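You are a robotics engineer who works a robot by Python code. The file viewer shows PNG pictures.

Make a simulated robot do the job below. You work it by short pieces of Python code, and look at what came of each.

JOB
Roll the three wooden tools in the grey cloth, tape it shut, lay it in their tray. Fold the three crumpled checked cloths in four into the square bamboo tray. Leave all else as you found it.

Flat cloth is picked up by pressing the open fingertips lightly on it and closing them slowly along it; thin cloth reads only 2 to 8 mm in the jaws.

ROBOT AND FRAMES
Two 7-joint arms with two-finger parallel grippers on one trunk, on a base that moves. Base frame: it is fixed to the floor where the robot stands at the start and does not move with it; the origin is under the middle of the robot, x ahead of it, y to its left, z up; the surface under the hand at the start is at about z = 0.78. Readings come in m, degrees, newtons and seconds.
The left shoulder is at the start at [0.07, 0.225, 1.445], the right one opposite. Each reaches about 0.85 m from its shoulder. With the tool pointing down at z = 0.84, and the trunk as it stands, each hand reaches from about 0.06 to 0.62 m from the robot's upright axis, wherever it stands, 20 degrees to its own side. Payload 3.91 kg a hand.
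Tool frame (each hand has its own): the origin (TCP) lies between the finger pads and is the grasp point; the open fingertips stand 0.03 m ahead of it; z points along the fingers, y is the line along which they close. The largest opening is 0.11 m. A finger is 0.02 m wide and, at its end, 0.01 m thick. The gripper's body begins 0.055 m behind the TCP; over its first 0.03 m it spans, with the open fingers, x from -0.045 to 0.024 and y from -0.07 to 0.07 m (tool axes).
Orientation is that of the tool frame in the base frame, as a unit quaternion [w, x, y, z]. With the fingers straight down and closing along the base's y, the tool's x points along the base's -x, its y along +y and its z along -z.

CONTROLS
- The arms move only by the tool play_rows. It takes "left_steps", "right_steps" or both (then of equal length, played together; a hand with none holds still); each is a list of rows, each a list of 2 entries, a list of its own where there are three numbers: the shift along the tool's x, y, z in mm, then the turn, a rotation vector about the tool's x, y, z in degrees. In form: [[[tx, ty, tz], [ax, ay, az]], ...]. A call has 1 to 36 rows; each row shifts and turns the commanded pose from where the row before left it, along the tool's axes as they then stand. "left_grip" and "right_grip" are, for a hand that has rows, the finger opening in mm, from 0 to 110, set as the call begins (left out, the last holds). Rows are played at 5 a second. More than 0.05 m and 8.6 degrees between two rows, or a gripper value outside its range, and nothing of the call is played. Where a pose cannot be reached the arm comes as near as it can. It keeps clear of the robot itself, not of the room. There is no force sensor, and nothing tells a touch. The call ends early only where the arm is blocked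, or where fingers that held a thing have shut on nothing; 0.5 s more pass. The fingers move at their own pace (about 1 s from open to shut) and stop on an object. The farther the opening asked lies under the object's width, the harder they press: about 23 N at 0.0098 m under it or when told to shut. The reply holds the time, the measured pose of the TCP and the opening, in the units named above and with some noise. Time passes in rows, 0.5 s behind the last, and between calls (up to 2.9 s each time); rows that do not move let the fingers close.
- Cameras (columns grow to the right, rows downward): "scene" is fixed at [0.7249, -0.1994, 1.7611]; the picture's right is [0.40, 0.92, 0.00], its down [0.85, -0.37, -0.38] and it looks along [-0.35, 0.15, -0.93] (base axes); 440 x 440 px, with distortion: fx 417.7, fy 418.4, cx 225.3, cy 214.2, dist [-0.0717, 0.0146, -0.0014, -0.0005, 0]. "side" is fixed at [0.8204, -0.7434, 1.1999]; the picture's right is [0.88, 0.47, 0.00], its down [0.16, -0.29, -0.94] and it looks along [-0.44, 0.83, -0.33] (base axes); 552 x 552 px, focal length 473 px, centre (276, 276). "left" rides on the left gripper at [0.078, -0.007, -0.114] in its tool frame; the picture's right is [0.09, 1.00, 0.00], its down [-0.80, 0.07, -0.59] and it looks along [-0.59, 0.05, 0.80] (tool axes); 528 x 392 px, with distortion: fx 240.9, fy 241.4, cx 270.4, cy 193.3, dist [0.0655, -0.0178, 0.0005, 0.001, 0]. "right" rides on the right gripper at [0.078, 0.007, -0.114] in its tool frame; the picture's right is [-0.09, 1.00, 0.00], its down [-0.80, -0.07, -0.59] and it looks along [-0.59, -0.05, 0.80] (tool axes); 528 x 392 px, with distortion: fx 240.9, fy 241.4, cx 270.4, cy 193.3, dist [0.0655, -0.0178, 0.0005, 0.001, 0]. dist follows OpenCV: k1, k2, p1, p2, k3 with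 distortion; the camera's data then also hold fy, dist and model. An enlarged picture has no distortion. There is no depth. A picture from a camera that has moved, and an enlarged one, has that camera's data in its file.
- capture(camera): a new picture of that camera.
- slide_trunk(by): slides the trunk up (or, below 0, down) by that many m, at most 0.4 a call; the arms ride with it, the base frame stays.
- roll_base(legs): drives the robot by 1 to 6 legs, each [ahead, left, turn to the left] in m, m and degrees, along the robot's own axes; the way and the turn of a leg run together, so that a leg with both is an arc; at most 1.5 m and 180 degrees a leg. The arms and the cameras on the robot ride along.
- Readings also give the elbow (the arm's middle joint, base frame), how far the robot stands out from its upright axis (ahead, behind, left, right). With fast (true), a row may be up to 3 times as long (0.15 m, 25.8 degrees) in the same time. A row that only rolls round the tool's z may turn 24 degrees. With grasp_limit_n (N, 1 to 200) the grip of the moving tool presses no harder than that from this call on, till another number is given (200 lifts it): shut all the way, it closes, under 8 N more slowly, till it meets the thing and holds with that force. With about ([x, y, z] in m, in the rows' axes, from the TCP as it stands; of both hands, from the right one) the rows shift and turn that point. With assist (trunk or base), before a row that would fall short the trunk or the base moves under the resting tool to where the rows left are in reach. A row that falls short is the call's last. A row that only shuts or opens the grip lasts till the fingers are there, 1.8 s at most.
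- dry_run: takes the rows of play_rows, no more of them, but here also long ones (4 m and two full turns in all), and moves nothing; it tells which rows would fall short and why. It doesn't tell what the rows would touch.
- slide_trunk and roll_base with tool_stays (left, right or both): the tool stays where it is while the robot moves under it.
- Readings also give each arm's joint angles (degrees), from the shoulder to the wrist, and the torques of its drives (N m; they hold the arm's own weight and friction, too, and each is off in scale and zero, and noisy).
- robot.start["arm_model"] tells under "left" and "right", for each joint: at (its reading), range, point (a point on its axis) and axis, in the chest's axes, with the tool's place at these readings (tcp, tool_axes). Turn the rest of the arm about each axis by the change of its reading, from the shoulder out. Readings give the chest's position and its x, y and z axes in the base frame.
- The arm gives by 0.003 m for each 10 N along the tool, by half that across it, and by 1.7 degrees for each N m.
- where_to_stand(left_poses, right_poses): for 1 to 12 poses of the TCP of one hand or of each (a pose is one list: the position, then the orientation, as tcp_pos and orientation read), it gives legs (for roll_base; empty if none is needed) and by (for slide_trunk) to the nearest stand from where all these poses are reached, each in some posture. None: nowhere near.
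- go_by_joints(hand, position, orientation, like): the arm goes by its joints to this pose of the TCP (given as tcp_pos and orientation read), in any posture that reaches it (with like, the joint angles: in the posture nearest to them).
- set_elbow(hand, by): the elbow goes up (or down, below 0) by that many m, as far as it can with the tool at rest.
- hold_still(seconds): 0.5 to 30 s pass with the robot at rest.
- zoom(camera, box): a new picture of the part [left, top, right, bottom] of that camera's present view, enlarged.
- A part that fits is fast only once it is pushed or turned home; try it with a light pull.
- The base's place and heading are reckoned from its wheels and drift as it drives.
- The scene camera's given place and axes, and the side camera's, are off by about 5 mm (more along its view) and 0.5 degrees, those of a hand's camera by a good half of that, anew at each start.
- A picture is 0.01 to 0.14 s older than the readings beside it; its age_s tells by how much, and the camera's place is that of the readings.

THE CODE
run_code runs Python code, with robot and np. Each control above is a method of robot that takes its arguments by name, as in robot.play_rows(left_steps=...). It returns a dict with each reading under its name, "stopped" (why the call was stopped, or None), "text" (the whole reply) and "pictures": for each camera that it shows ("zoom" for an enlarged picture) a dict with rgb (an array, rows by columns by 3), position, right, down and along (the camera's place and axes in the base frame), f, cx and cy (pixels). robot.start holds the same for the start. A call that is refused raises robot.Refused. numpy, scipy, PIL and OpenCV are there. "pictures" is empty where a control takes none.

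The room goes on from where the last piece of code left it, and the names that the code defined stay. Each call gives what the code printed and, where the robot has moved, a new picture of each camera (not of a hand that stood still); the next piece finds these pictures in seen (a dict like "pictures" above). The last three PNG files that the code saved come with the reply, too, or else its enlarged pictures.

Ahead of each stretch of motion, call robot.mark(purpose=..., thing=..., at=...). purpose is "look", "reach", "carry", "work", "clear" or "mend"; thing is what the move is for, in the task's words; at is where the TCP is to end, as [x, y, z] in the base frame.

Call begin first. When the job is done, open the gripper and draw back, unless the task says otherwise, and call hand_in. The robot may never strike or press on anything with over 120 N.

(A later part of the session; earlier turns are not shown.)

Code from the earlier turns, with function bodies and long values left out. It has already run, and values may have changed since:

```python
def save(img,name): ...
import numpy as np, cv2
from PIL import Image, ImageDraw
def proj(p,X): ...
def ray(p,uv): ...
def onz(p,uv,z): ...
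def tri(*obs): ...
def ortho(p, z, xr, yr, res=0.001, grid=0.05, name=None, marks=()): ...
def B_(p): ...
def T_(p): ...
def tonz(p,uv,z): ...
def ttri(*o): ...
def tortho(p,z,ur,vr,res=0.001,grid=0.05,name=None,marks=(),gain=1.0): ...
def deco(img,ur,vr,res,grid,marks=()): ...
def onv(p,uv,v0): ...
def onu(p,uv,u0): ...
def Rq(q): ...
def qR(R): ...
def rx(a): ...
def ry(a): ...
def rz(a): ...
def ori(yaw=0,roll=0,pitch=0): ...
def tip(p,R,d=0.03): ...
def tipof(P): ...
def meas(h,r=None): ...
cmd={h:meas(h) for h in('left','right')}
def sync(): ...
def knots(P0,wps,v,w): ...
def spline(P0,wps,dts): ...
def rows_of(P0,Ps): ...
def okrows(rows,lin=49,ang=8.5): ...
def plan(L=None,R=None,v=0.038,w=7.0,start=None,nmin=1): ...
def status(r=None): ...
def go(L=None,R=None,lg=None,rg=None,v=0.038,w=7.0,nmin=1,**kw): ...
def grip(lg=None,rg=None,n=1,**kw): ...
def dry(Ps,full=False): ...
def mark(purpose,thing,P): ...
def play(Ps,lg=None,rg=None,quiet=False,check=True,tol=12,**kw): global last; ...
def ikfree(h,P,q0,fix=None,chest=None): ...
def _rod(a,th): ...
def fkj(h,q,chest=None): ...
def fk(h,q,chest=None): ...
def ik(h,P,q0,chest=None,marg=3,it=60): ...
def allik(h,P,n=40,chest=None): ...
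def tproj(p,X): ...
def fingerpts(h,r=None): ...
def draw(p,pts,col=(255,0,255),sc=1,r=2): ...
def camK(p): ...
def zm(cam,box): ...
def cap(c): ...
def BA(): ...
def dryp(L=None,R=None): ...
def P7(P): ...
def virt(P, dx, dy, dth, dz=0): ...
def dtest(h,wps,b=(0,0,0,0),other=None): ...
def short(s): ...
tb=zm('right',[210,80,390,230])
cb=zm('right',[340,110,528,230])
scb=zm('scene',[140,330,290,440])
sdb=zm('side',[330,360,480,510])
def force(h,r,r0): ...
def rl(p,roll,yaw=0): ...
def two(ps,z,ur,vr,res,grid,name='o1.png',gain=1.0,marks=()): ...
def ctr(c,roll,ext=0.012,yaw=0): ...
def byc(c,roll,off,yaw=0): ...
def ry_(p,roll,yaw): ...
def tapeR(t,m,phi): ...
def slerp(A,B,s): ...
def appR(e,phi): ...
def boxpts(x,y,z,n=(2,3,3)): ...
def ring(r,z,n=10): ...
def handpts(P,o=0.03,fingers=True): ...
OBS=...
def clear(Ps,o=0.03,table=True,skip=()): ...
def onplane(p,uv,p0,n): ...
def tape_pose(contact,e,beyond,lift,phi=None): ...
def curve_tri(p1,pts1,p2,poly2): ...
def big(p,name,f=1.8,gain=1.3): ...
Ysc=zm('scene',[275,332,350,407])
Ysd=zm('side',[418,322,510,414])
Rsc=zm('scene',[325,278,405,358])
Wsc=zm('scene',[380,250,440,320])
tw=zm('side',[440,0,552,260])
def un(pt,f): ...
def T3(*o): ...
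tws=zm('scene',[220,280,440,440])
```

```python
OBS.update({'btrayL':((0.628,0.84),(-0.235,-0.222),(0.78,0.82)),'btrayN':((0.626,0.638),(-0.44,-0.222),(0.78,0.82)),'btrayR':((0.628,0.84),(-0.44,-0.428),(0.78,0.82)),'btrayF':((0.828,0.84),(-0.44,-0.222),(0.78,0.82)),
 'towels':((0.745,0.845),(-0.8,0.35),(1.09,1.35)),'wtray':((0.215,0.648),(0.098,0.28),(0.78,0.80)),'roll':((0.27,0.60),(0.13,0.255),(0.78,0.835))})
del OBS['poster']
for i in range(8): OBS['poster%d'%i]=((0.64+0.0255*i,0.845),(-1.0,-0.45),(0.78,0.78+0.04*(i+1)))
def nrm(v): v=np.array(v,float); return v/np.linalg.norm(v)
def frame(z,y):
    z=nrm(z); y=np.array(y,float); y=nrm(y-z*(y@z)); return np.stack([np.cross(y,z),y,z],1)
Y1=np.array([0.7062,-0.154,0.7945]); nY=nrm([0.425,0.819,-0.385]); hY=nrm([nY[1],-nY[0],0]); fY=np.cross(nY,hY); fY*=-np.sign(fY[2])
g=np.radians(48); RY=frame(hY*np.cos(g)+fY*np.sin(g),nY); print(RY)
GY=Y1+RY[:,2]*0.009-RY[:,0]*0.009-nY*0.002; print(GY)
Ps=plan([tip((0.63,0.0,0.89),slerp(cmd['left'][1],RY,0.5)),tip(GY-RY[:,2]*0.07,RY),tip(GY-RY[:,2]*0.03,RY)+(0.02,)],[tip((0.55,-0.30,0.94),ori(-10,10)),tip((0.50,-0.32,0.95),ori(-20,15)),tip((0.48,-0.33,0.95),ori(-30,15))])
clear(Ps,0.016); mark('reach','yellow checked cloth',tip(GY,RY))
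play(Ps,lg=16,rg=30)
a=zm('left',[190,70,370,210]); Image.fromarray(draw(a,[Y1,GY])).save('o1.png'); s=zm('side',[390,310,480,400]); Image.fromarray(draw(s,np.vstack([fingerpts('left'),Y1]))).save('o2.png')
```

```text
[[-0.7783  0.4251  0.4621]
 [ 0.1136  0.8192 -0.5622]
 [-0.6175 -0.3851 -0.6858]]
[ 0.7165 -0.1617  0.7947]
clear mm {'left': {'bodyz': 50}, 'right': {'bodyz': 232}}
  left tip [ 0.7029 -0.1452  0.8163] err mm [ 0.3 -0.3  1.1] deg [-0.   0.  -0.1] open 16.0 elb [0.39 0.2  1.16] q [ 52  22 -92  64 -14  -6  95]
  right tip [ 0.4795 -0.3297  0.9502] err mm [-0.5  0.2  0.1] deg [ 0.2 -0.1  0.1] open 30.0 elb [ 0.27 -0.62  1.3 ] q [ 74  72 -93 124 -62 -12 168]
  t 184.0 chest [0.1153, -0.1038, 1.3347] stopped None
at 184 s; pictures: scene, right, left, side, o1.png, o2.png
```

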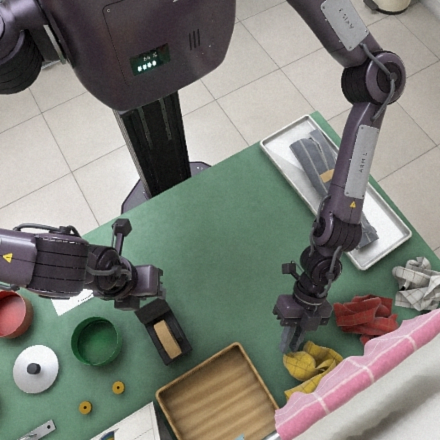

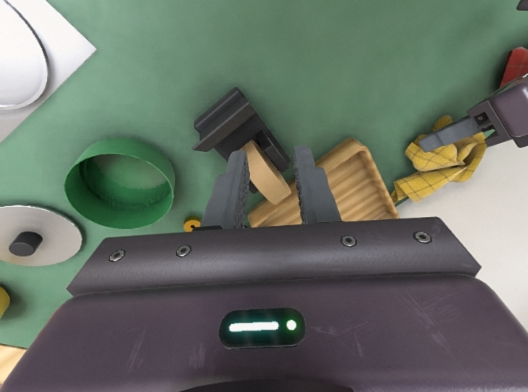

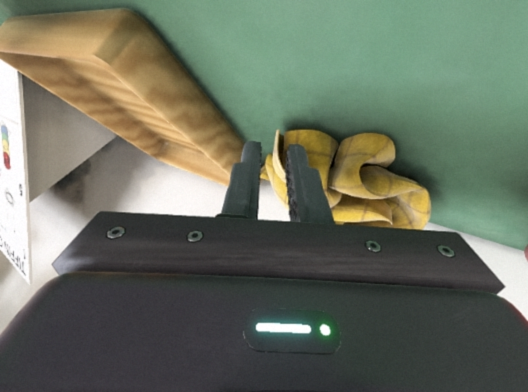

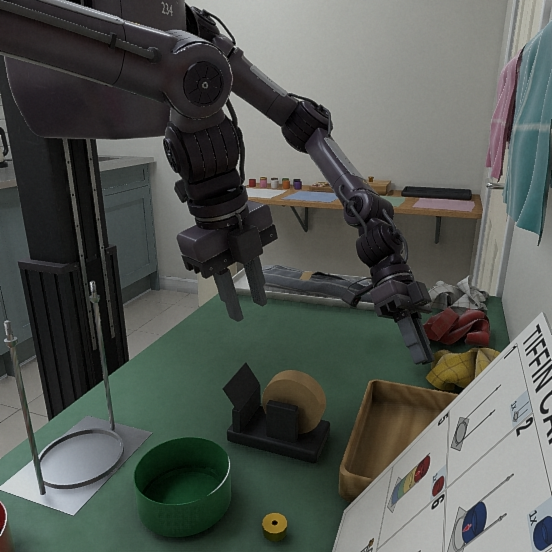

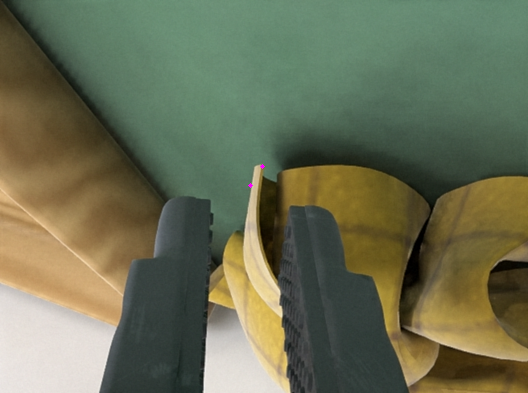

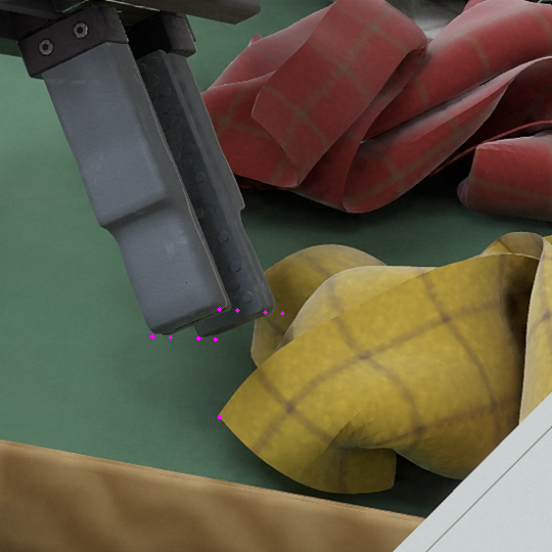

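```python
GY=Y1+RY[:,2]*0.0085-RY[:,0]*0.0065-nY*0.0055; print(GY)
go([tip(GY-RY[:,2]*0.022,RY),tip(GY,RY)],v=0.008,quiet=True)
a0=zm('left',[190,70,370,210])
grip(lg=0,grasp_limit_n=25)
a=zm('left',[190,70,370,210]); s=zm('side',[390,310,480,400])
```

```text
[ 0.7128 -0.164   0.7948]
  left tip [ 0.7132 -0.1638  0.7961] err mm [0.4 0.2 1.3] deg [ 0.1  0.  -0.1] open 0.0 elb [0.4  0.17 1.15] q [ 51  16 -91  54 -13  -3  94]
  right tip [ 0.4794 -0.3297  0.9502] err mm [-0.6  0.2  0.1] deg [ 0.2 -0.1  0.1] open 30.0 elb [ 0.27 -0.62  1.3 ] q [ 74  72 -93 125 -62 -12 168]
  t 186.2 chest [0.1153, -0.1041, 1.3347] stopped None
at 186 s; pictures: scene, left, side, 522_zoom.png, 524_zoom.png, 525_zoom.png
```

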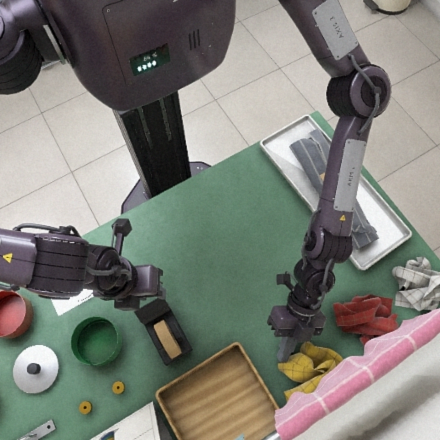

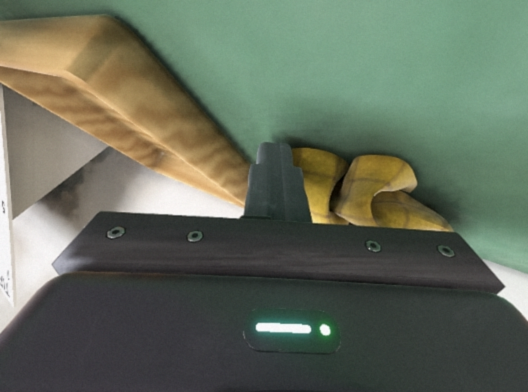

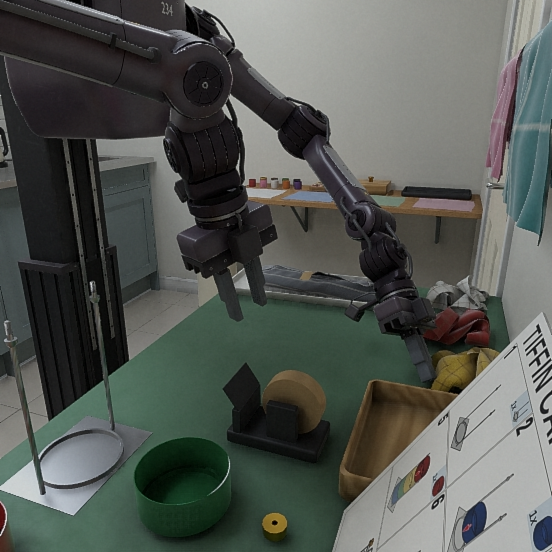

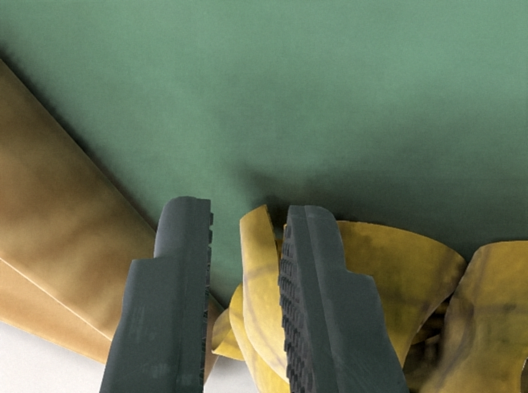

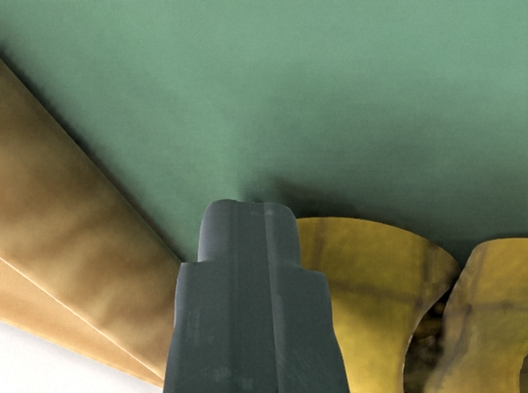

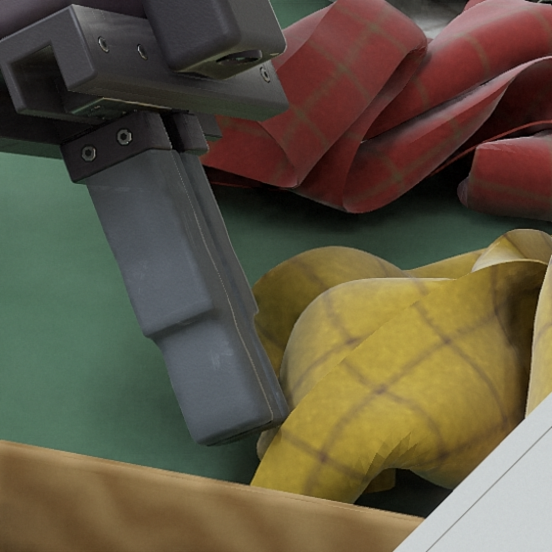

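```python
Ysc=zm('scene',[268,338,333,403]); Ysd=zm('side',[412,335,492,415]); Yr=zm('right',[385,100,505,210])
big(Ysc,'o1.png'); big(Ysd,'o2.png',1.5,1.7); big(Yr,'o3.png',1.8,1.3)
```

```text
at 186 s; pictures: o1.png, o2.png, o3.png
```

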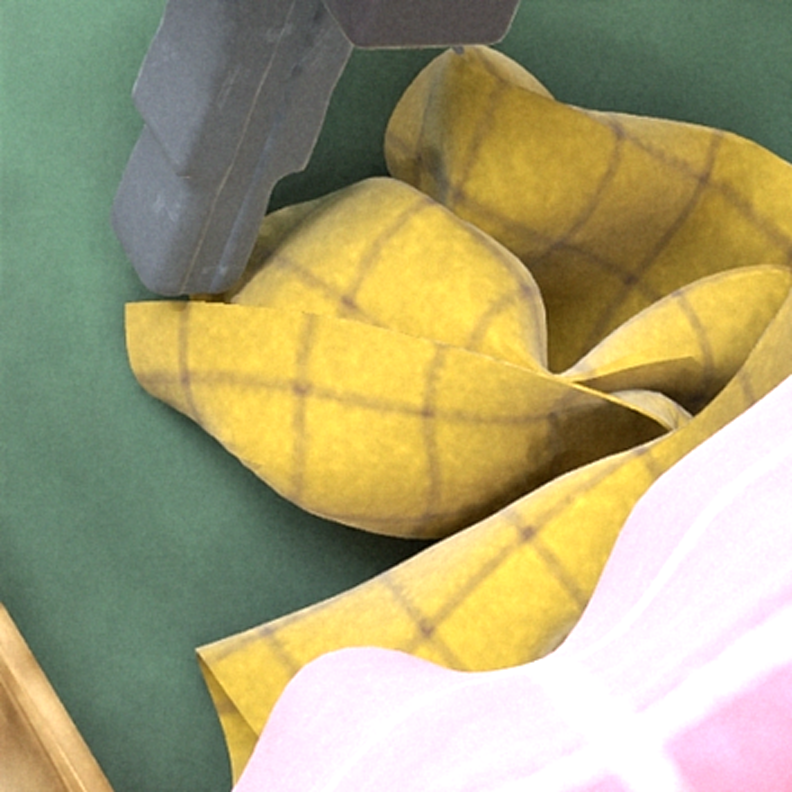

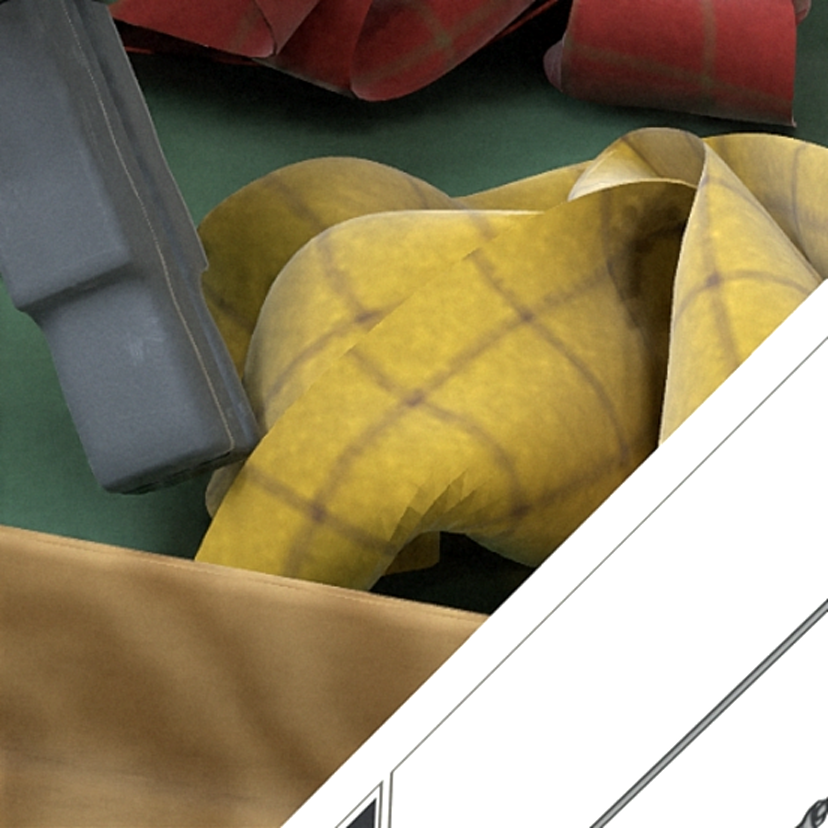

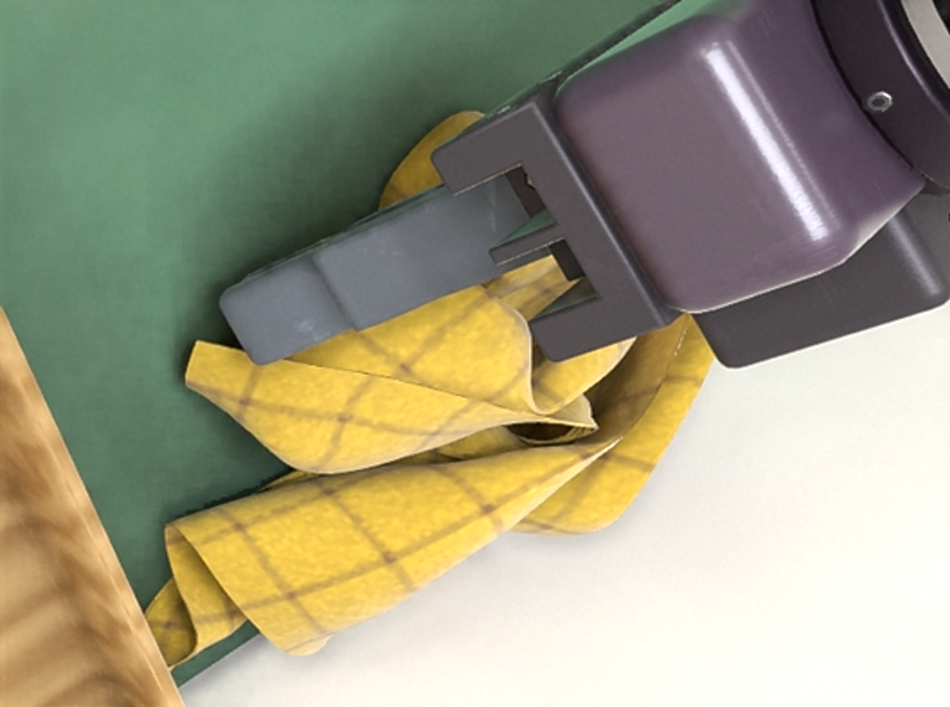

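```python
print('Y1',T3((Ysc,(126,303),1.8),(Yr,(196,341),1.8)))
print('k',T3((Ysc,(137,375),1.8),(Yr,(186,385),1.8)))
print('x11',T3((Ysc,(186,377),1.8),(Ysd,(319,517),1.5),(Yr,(244,401),1.8)))
print('x21',T3((Ysc,(302,388),1.8),(Ysd,(416,399),1.5),(Yr,(347,416),1.8)))
print('e1',T3((Ysc,(187,302),1.8),(Ysd,(238,470),1.5)))
print('e2',T3((Ysc,(310,313),1.8),(Ysd,(352,350),1.5)))
print('x22',T3((Ysc,(298,500),1.8),(Ysd,(519,512),1.5)))
two([Ysc],0.79,(0.68,0.82),(-0.23,-0.08),0.0002,0.01,'o1.png',gain=1.2)
```

```text
Y1 (array([ 0.716 , -0.1745,  0.7864]), [0.3, 0.3])
k (array([ 0.7277, -0.1802,  0.786 ]), [0.7, 0.7])
x11 (array([ 0.732 , -0.1737,  0.7987]), [0.3, 0.5, 0.7])
x21 (array([ 0.7437, -0.158 ,  0.8121]), [0.2, 0.6, 0.6])
e1 (array([ 0.7207, -0.1661,  0.8002]), [0.5, 0.5])
e2 (array([ 0.7342, -0.1499,  0.8147]), [0.2, 0.2])
x22 (array([ 0.7596, -0.1684,  0.803 ]), [0.2, 0.2])
at 186 s; pictures: o1.png
```

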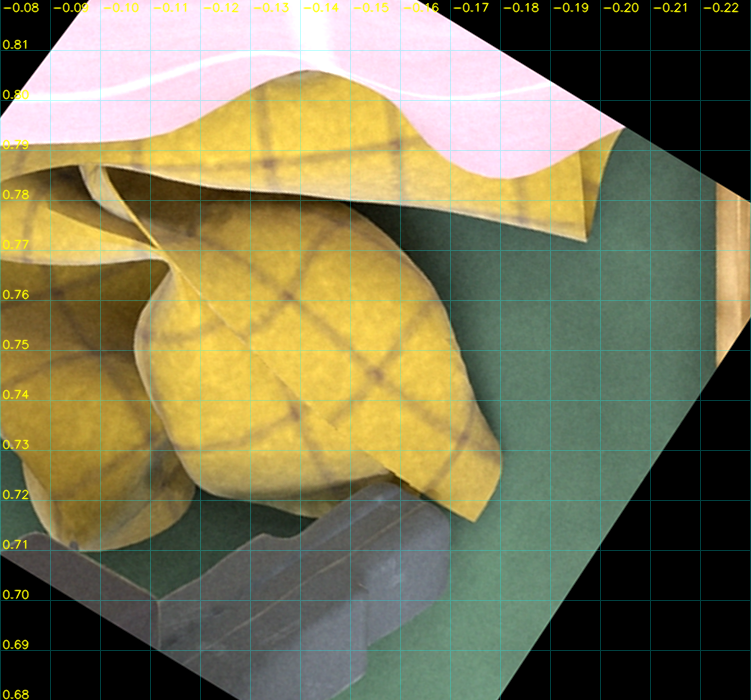

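```python
def O(yaw=0,roll=0,pitch=0): return rx(roll)@ry(-pitch)@ori(yaw)   # lean is about the table's axes
for dx in (0.05,0.08,0.11):
    b=(dx,0,0,0); print(dx)
    print(' L yel',dtest('left',[tip((0.70,-0.15,0.85),O(-60,-20,15)),tip((0.727,-0.172,0.82),O(-90,-15)),tip((0.727,-0.174,0.783),O(-90,-15))],b,[cmd['right']]*3))
    print(' L red/white',dtest('left',[tip((0.68,0.0,0.88),O(-60,0,10)),tip((0.74,0.12,0.783),O(-90,0)),tip((0.74,0.15,0.783),O(-30,0)),tip((0.70,0.25,0.783),O(-90,0))],b,[cmd['right']]*4))
    print(' R tray',dtest('right',[tip((0.62,-0.33,0.97),O(-20,0,10)),tip((0.735,-0.39,0.95),O(0,-10,15)),tip((0.735,-0.33,0.85),O(0,-20,10)),tip((0.735,-0.258,0.795),O(0,-15,10)),tip((0.735,-0.258,0.795),O(0,-25,10)),tip((0.735,-0.258,0.795),O(0,-35,10))],b,[tip((0.5,0.1,0.95),O(-60))]*6))
```

```text
0.05
 L yel ok
 L red/white ok
 R tray ok
0.08
 L yel ok
 L red/white ok
 R tray ok
0.11
 L yel ok
 L red/white ok
 R tray ok
at 186 s; pictures: scene, side
```

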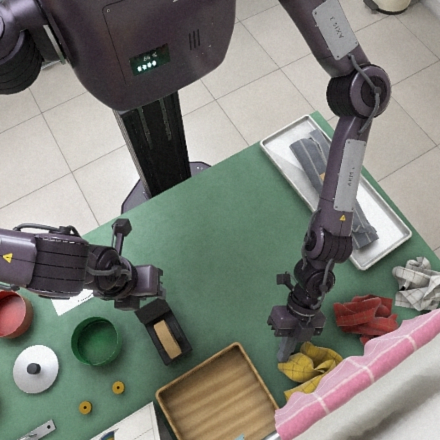

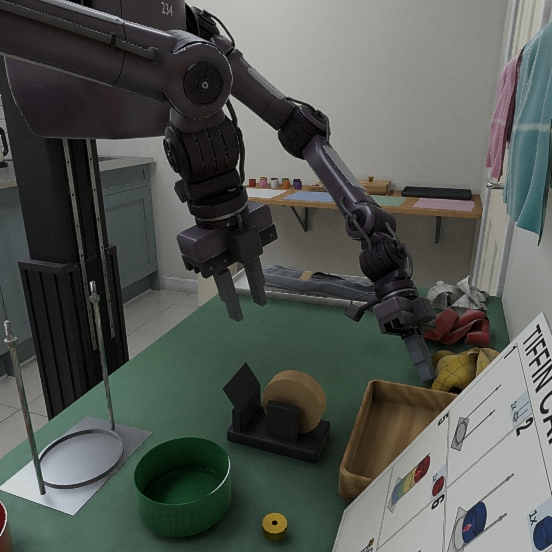

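```python
RY=O(-90,-14)
mark('mend','yellow checked cloth',tip((0.728,-0.174,0.784),RY))
p,R=cmd['left']
go([(p-R[:,2]*0.025,R),tip((0.667,-0.165,0.845),RY)],quiet=True,lg=38)
last=robot.roll_base(legs=[[0.06,0,0]]); print(last['stopped'],last['robot x, y, heading']); sync(); status()
s=zm('side',[380,280,480,400]); Image.fromarray(draw(s,fingerpts('left'))).save('o1.png')
Lc=cap('left'); two([Lc],0.79,(0.66,0.82),(-0.25,-0.08),0.00025,0.01,'o2.png',gain=1.2)
```

```text
None [0.1688, -0.0993, 7.7]
  left tip [ 0.728  -0.1649  0.8454] err mm [0. 0. 0.] deg [0. 0. 0.] open 38.0 elb [0.51 0.07 1.26] q [  78   -4 -120   43  -49   19   57]
  right tip [ 0.5413 -0.3296  0.9501] err mm [0. 0. 0.] deg [0. 0. 0.] open 30.0 elb [ 0.33 -0.62  1.3 ] q [ 74  72 -93 125 -62 -12 168]
  t 191.8 chest [0.1773, -0.0966, 1.3343] stopped None
at 192 s; pictures: scene, right, left, side, o1.png, o2.png
```

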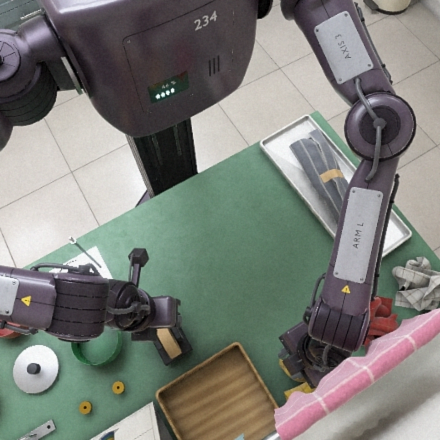

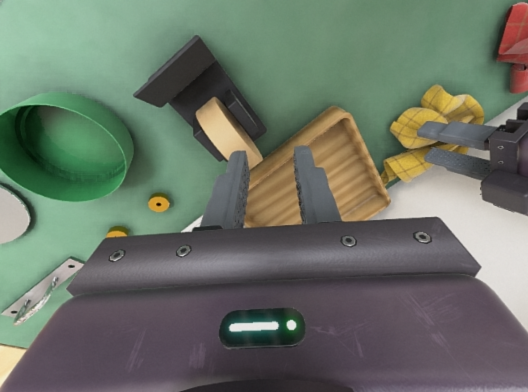

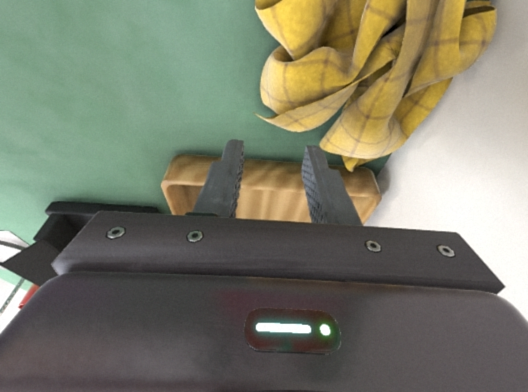

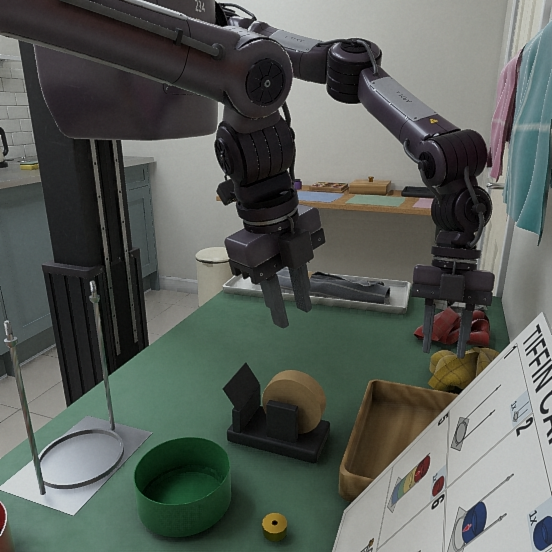

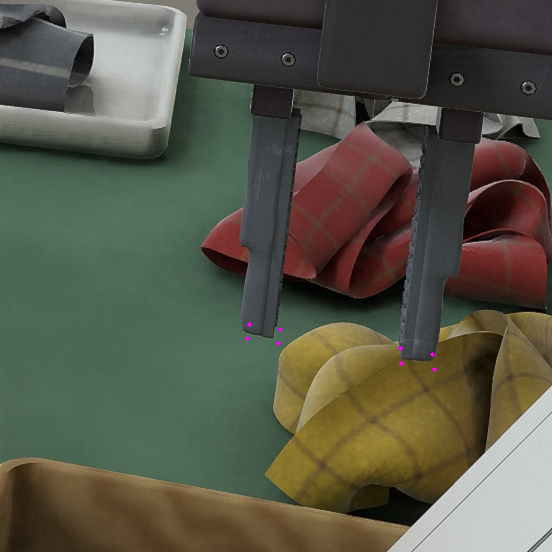

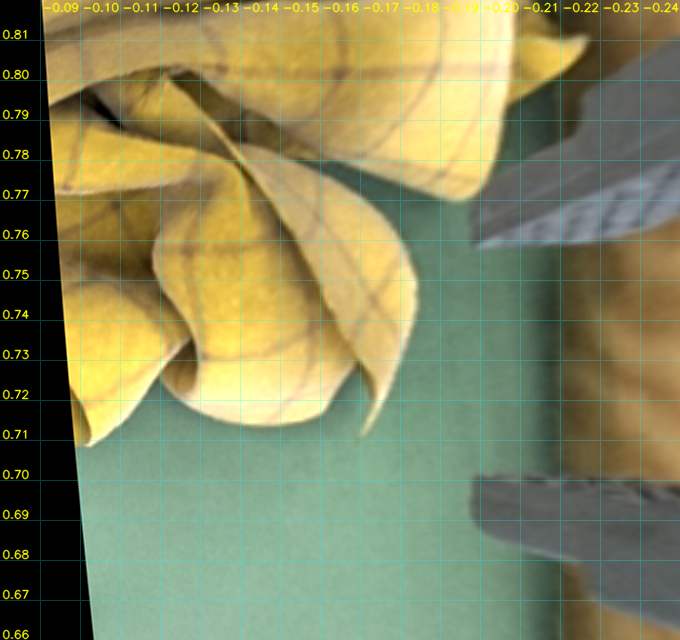

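```python
status()
pl=cap('left'); ps=cap('scene'); pd=cap('side')
big(pl,'l.png',2)
zs=zm('scene',[268,338,333,403]); zd=zm('side',[412,335,492,415])
big(zs,'zs.png',1); big(zd,'zd.png',1)
import inspect
```

```text
left tip [ 0.728  -0.1649  0.8454] err mm [0. 0. 0.] deg [0. 0. 0.] open 38.0 elb [0.51 0.07 1.26] q [  78   -4 -120   43  -49   19   57]
  right tip [ 0.5413 -0.3296  0.9501] err mm [0. 0. 0.] deg [0. 0. 0.] open 30.0 elb [ 0.33 -0.62  1.3 ] q [ 74  72 -93 125 -62 -12 168]
  t 191.8 chest [0.1773, -0.0966, 1.3343] stopped None
at 192 s; pictures: l.png, zs.png, zd.png
```

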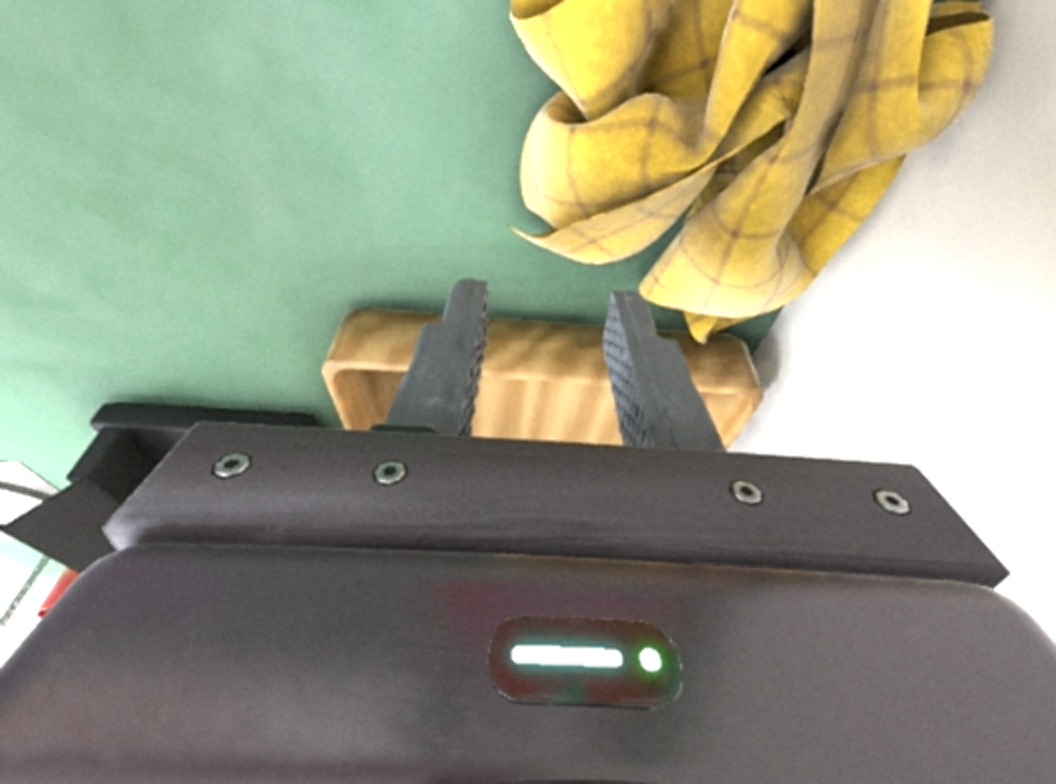

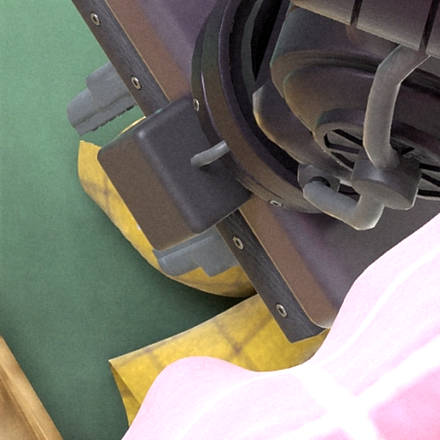

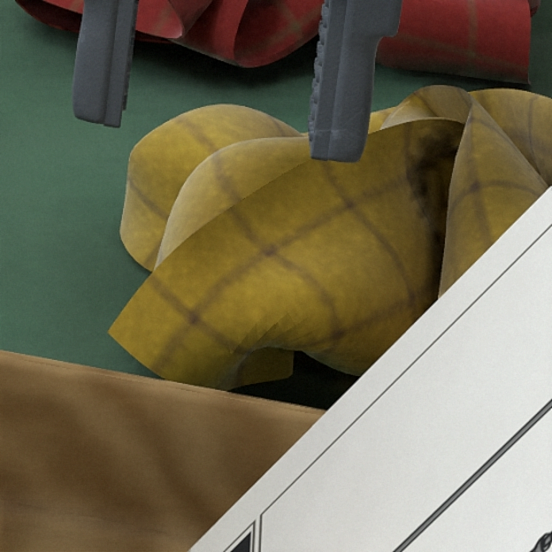

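```python
big(ps,'s.png',2,1.0); big(pd,'d.png',1.6)
zl=zm('left',[230,40,380,190]); big(zl,'zl.png',1.5,1.0)
print(zl['rgb'].shape)
print(T3((pl,(511,227),2),(zd,(108,332),1),(zs,(79,140),1)))
print(T3((pl,(511,227),2),(zd,(108,332),1)))
print(OBS)
```

```text
(393, 528, 3)
(array([ 0.7104, -0.1675,  0.7939]), [1.0, 0.4, 0.6])
(array([ 0.7107, -0.1676,  0.7939]), [0.7, 0.7])
{'rod1': ((0.309, 0.324), (-0.425, -0.41), (0.78, 1.003)), 'rod2': ((0.305, 0.324), (-0.55, -0.53), (0.78, 1.003)), 'disp': ((0.47, 0.605), (-0.39, -0.32), (0.78, 0.8)), 'disproll': ((0.505, 0.595), (-0.368, -0.342), (0.78, 0.878)), 'plate': ((0.465, 0.495), (-0.39, -0.32), (0.78, 0.865)), 'wall': ((0.845, 1.0), (-1, 1), (0, 2)), 'bowl': ((0.41, 0.52), (-0.555, -0.445), (0.78, 0.83)), 'btrayL': ((0.628, 0.84), (-0.235, -0.222), (0.78, 0.82)), 'btrayN': ((0.626, 0.638), (-0.44, -0.222), (0.78, 0.82)), 'btrayR': ((0.628, 0.84), (-0.44, -0.428), (0.78, 0.82)), 'btrayF': ((0.828, 0.84), (-0.44, -0.222), (0.78, 0.82)), 'towels': ((0.745, 0.845), (-0.8, 0.35), (1.09, 1.35)), 'wtray': ((0.215, 0.648), (0.098, 0.28), (0.78, 0.8)), 'roll': ((0.27, 0.6), (0.13, 0.255), (0.78, 0.835)), 'poster0': ((0.64, 0.845), (-1.0, -0.45), (0.78, 0.8200000000000001)), 'poster1': ((0.6655, 0.845), (-1.0, -0.45), (0.78, 0.86)), 'poster2': ((0.6910000000000001, 0.845), (-1.0, -0.45), (0.78, 0.9)), 'poster3': ((0.7165, 0.845), (-1.0, -0.45), (0.78, 0.9400000000000001)), 'poster4': ((0.742, 0.845), (-1.0, -0.45), (0.78, 0.98)), 'poster5': ((0.7675000000000001, 0.845), (-1.0, -0.45), (0.78, 1.02)), 'poster6': ((0.793, 0.845), (-1.0, -0.45), (0.78, 1.06)), 'poster7': ((0.8185, 0.845), (-1.0, -0.45), (0.78, 1.1))}
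at 192 s; pictures: s.png, d.png, zl.png
```

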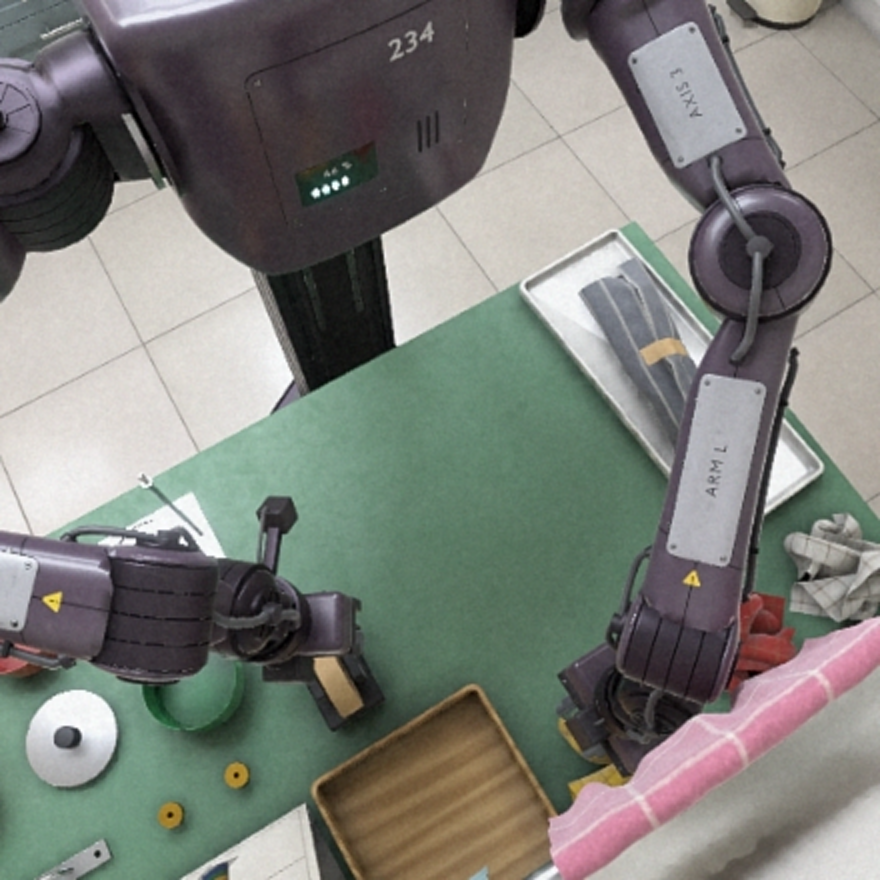

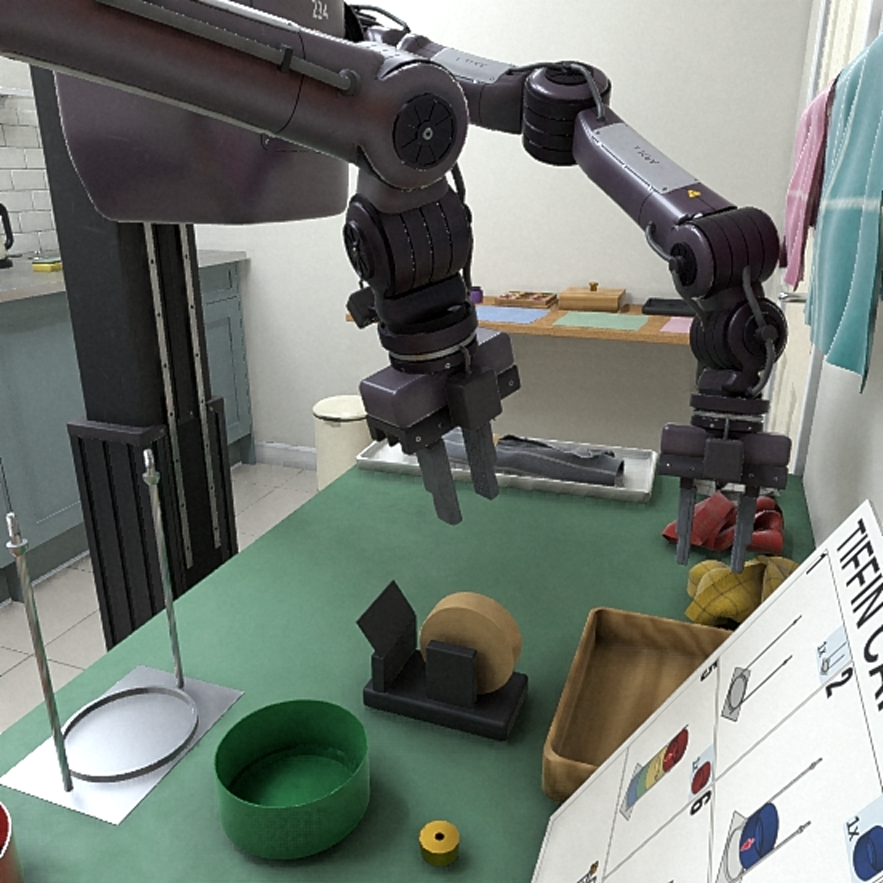

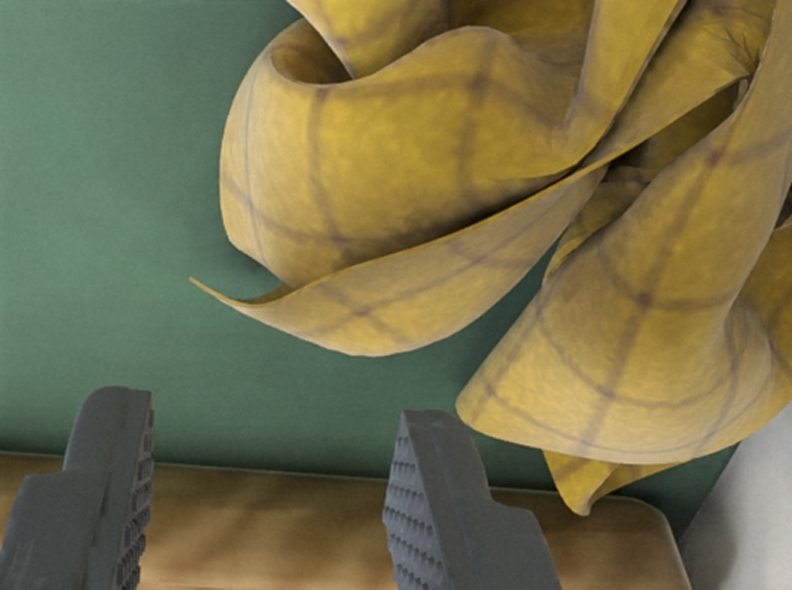

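```python
up=[(210,291),(235,301),(262,301),(290,292),(330,275),(400,252),(470,225),(530,195),(580,172),(650,135)]
poly=[(108,332),(128,303),(150,275),(190,236),(235,201),(300,165),(345,140),(380,126),(420,117),(465,120)]
E=curve_tri(zl,[un(q,1.5) for q in up],zd,poly)
print('bulge')
for q in [(222,180),(230,243),(270,270),(290,288)]:
    print(q,[np.round(tonz(zl,un(q,1.5),z),4) for z in (0.79,0.80,0.81)])
for q in [(120,235),(128,150),(152,270),(165,215),(200,160),(240,142)]:
    print(q,[np.round(onv(zd,q,v),4) for v in (-0.165,-0.15,-0.135)])
```

```text
(139.83333333333334, 193.83333333333334) [ 0.7138 -0.1645  0.8011] [0.0, 0.0]
(156.5, 200.5) [ 0.7187 -0.1612  0.8088] [0.0, 0.0]
(174.5, 200.5) [ 0.7234 -0.1574  0.8138] [0.0, 0.0]
(193.16666666666666, 194.5) [ 0.728  -0.1528  0.8175] [0.0, 0.0]
(219.83333333333334, 183.16666666666666) [ 0.7339 -0.1466  0.8213] [0.0, 0.0]
(266.5, 167.83333333333334) [ 0.7437 -0.1387  0.8259] [0.0, 0.0]
(313.1666666666667, 149.83333333333334) [ 0.7525 -0.1311  0.8299] [0.0, 0.0]
(353.1666666666667, 129.83333333333334) [ 0.7592 -0.1248  0.8319] [0.0, 0.0]
(386.5, 114.5) [ 0.7647 -0.1203  0.833 ] [0.0, 0.0]
(433.1666666666667, 89.83333333333333) [ 0.7723 -0.1144  0.8333] [0.0, 0.0]
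bulge
(222, 180) [array([ 0.7147, -0.1481,  0.79  ]), array([ 0.7149, -0.143 ,  0.8   ]), array([ 0.7151, -0.1379,  0.81  ])]
(230, 243) [array([ 0.717 , -0.1607,  0.79  ]), array([ 0.717 , -0.1548,  0.8   ]), array([ 0.7171, -0.149 ,  0.81  ])]
(270, 270) [array([ 0.7253, -0.1658,  0.79  ]), array([ 0.7249, -0.1597,  0.8   ]), array([ 0.7245, -0.1535,  0.81  ])]
(290, 288) [array([ 0.7297, -0.1694,  0.79  ]), array([ 0.7291, -0.1631,  0.8   ]), array([ 0.7284, -0.1568,  0.81  ])]
(120, 235) [array([ 0.71  , -0.165 ,  0.8176]), array([ 0.71  , -0.15  ,  0.8092]), array([ 0.71  , -0.135 ,  0.8009])]
(128, 150) [array([ 0.7095, -0.165 ,  0.8391]), array([ 0.7095, -0.15  ,  0.8312]), array([ 0.7095, -0.135 ,  0.8233])]
(152, 270) [array([ 0.7177, -0.165 ,  0.8102]), array([ 0.7179, -0.15  ,  0.8017]), array([ 0.718 , -0.135 ,  0.7931])]
(165, 215) [array([ 0.7189, -0.165 ,  0.8245]), array([ 0.7191, -0.15  ,  0.8163]), array([ 0.7193, -0.135 ,  0.8081])]
(200, 160) [array([ 0.7247, -0.165 ,  0.8396]), array([ 0.725 , -0.15  ,  0.8317]), array([ 0.7253, -0.135 ,  0.8238])]
(240, 142) [array([ 0.7324, -0.165 ,  0.8456]), array([ 0.7329, -0.15  ,  0.8378]), array([ 0.7334, -0.135 ,  0.8301])]
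at 192 s; pictures: none, as the robot has not moved
```

```python
P=tip((0.7205,-0.1745,0.7848),RY)
mark('reach','yellow checked cloth',P)
r0=last
go(L=[tip((0.7215,-0.1695,0.815),RY),P+(0.012,)],v=0.02)
print(force('left',last,r0))
pl=cap('left'); zl=zm('left',[200,60,380,240]); big(zl,'zl.png',1.5,1.1)
zd=zm('side',[412,335,492,415]); big(zd,'zd.png',1.2,1.5)
```

```text
left tip [ 0.7213 -0.1742  0.7864] err mm [0.7 0.2 1.6] deg [ 0.1 -0.1  0.1] open 38.0 elb [0.49 0.02 1.22] q [  68  -14 -126   24  -45   25   54]
  right tip [ 0.5404 -0.3298  0.9504] err mm [-0.9 -0.2  0.2] deg [-0.  -0.1 -0.1] open 30.0 elb [ 0.33 -0.62  1.3 ] q [ 74  71 -93 125 -62 -12 168]
  t 194.1 chest [0.1757, -0.0971, 1.3344] stopped None
[-1.7  2.   5.4]
at 194 s; pictures: scene, left, side, zl.png, zd.png
```

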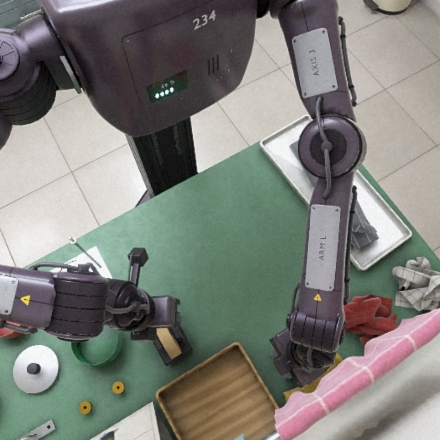

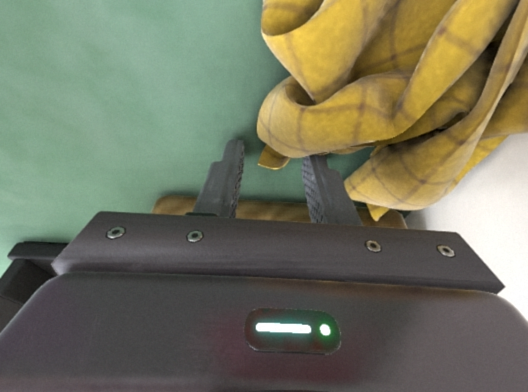

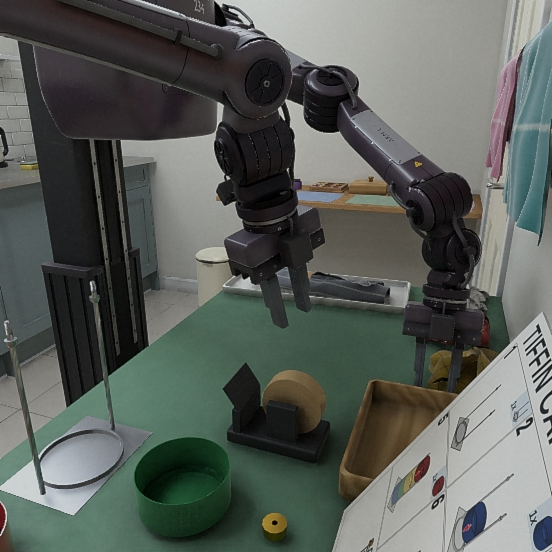

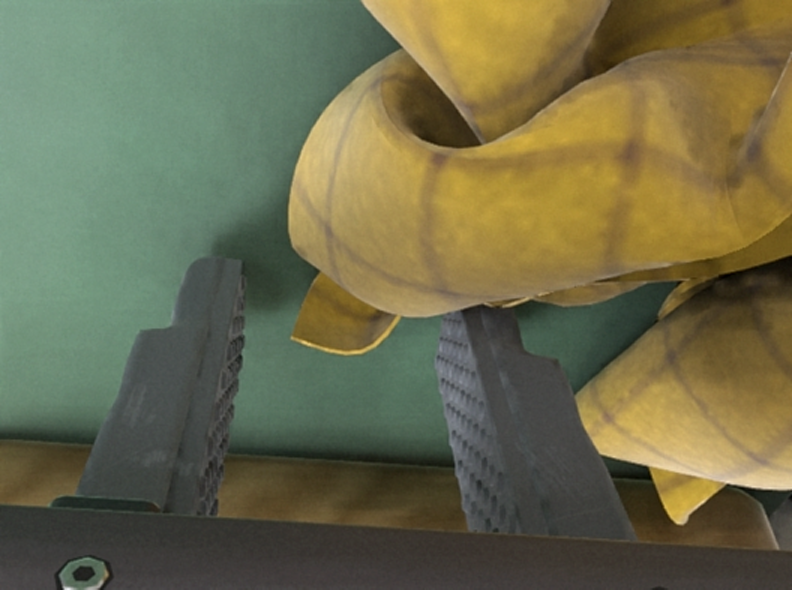

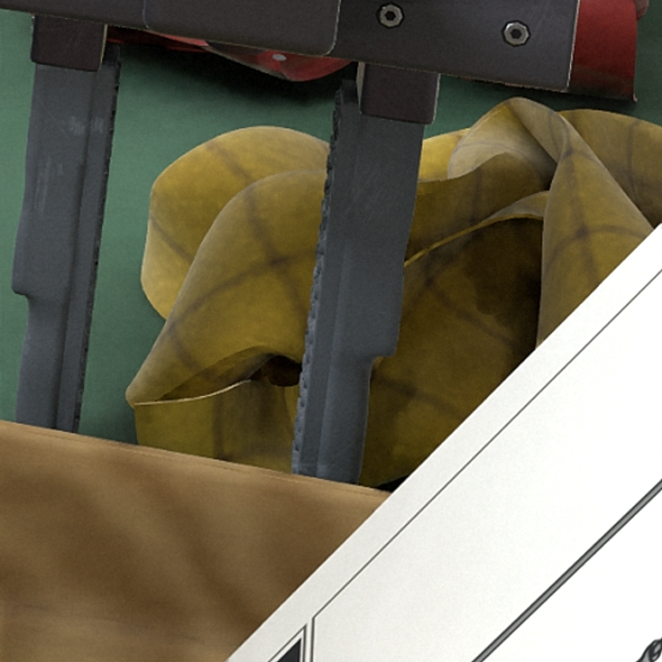

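```python
print(T3((zl,(291,340),1.5),(zd,(133,405),1.2)))
p,R=meas('left')
for q in [(420,315),(370,305),(320,268),(292,230),(345,353),(398,318)]:
    print(q,[np.round((R.T@(tonz(zl,un(q,1.5),z)-p))*1000,1) for z in (0.79,0.80,0.81,0.82,0.83)])
```

```text
(array([ 0.7107, -0.1729,  0.7959]), [0.0, 0.0])
(420, 315) [array([ 3.7, 13.6, 25.4]), array([ 9.9, 11.7, 13.5]), array([16.1,  9.7,  1.7]), array([ 22.2,   7.7, -10.1]), array([ 28.4,   5.8, -22. ])]
(370, 305) [array([ 5.2,  3.9, 25. ]), array([11.3,  2.7, 13.2]), array([17.3,  1.6,  1.4]), array([ 23.3,   0.5, -10.4]), array([ 29.3,  -0.6, -22.2])]
(320, 268) [array([12.8, -6.2, 23.1]), array([18.2, -6.4, 11.5]), array([23.5, -6.6, -0.2]), array([ 28.9,  -6.9, -11.8]), array([ 34.3,  -7.1, -23.5])]
(292, 230) [array([ 20.3, -11.5,  21.2]), array([ 25. , -11.3,   9.7]), array([ 29.7, -11.1,  -1.7]), array([ 34.5, -10.9, -13.2]), array([ 39.2, -10.7, -24.7])]
(345, 353) [array([-7.5,  0.4, 28.1]), array([-0.3, -0.4, 16.1]), array([ 6.8, -1.3,  4. ]), array([13.9, -2.1, -8.1]), array([ 21.1,  -2.9, -20.2])]
(398, 318) [array([ 2.6,  9.6, 25.6]), array([ 8.9,  8. , 13.8]), array([15.1,  6.4,  1.9]), array([21.4,  4.7, -9.9]), array([ 27.6,   3.1, -21.8])]
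at 194 s; pictures: none, as the robot has not moved
```

```python
grip(lg=0,grasp_limit_n=15)
pl=cap('left'); zl=zm('left',[200,60,380,240]); big(zl,'zl.png',1.5,1.1)
zd=zm('side',[412,335,492,415]); big(zd,'zd.png',1.2,1.5)
```

```text
left tip [ 0.7206 -0.1742  0.7865] err mm [-0.1  0.3  1.7] deg [-0.  -0.4 -0.1] open 1.9 elb [0.49 0.02 1.22] q [  68  -13 -125   26  -45   24   54]
  right tip [ 0.5405 -0.3297  0.9504] err mm [-0.8 -0.1  0.2] deg [-0.  -0.1 -0.1] open 30.0 elb [ 0.33 -0.62  1.3 ] q [ 74  71 -93 125 -62 -12 168]
  t 196.6 chest [0.1758, -0.097, 1.3344] stopped None
at 197 s; pictures: scene, left, side, zl.png, zd.png
```

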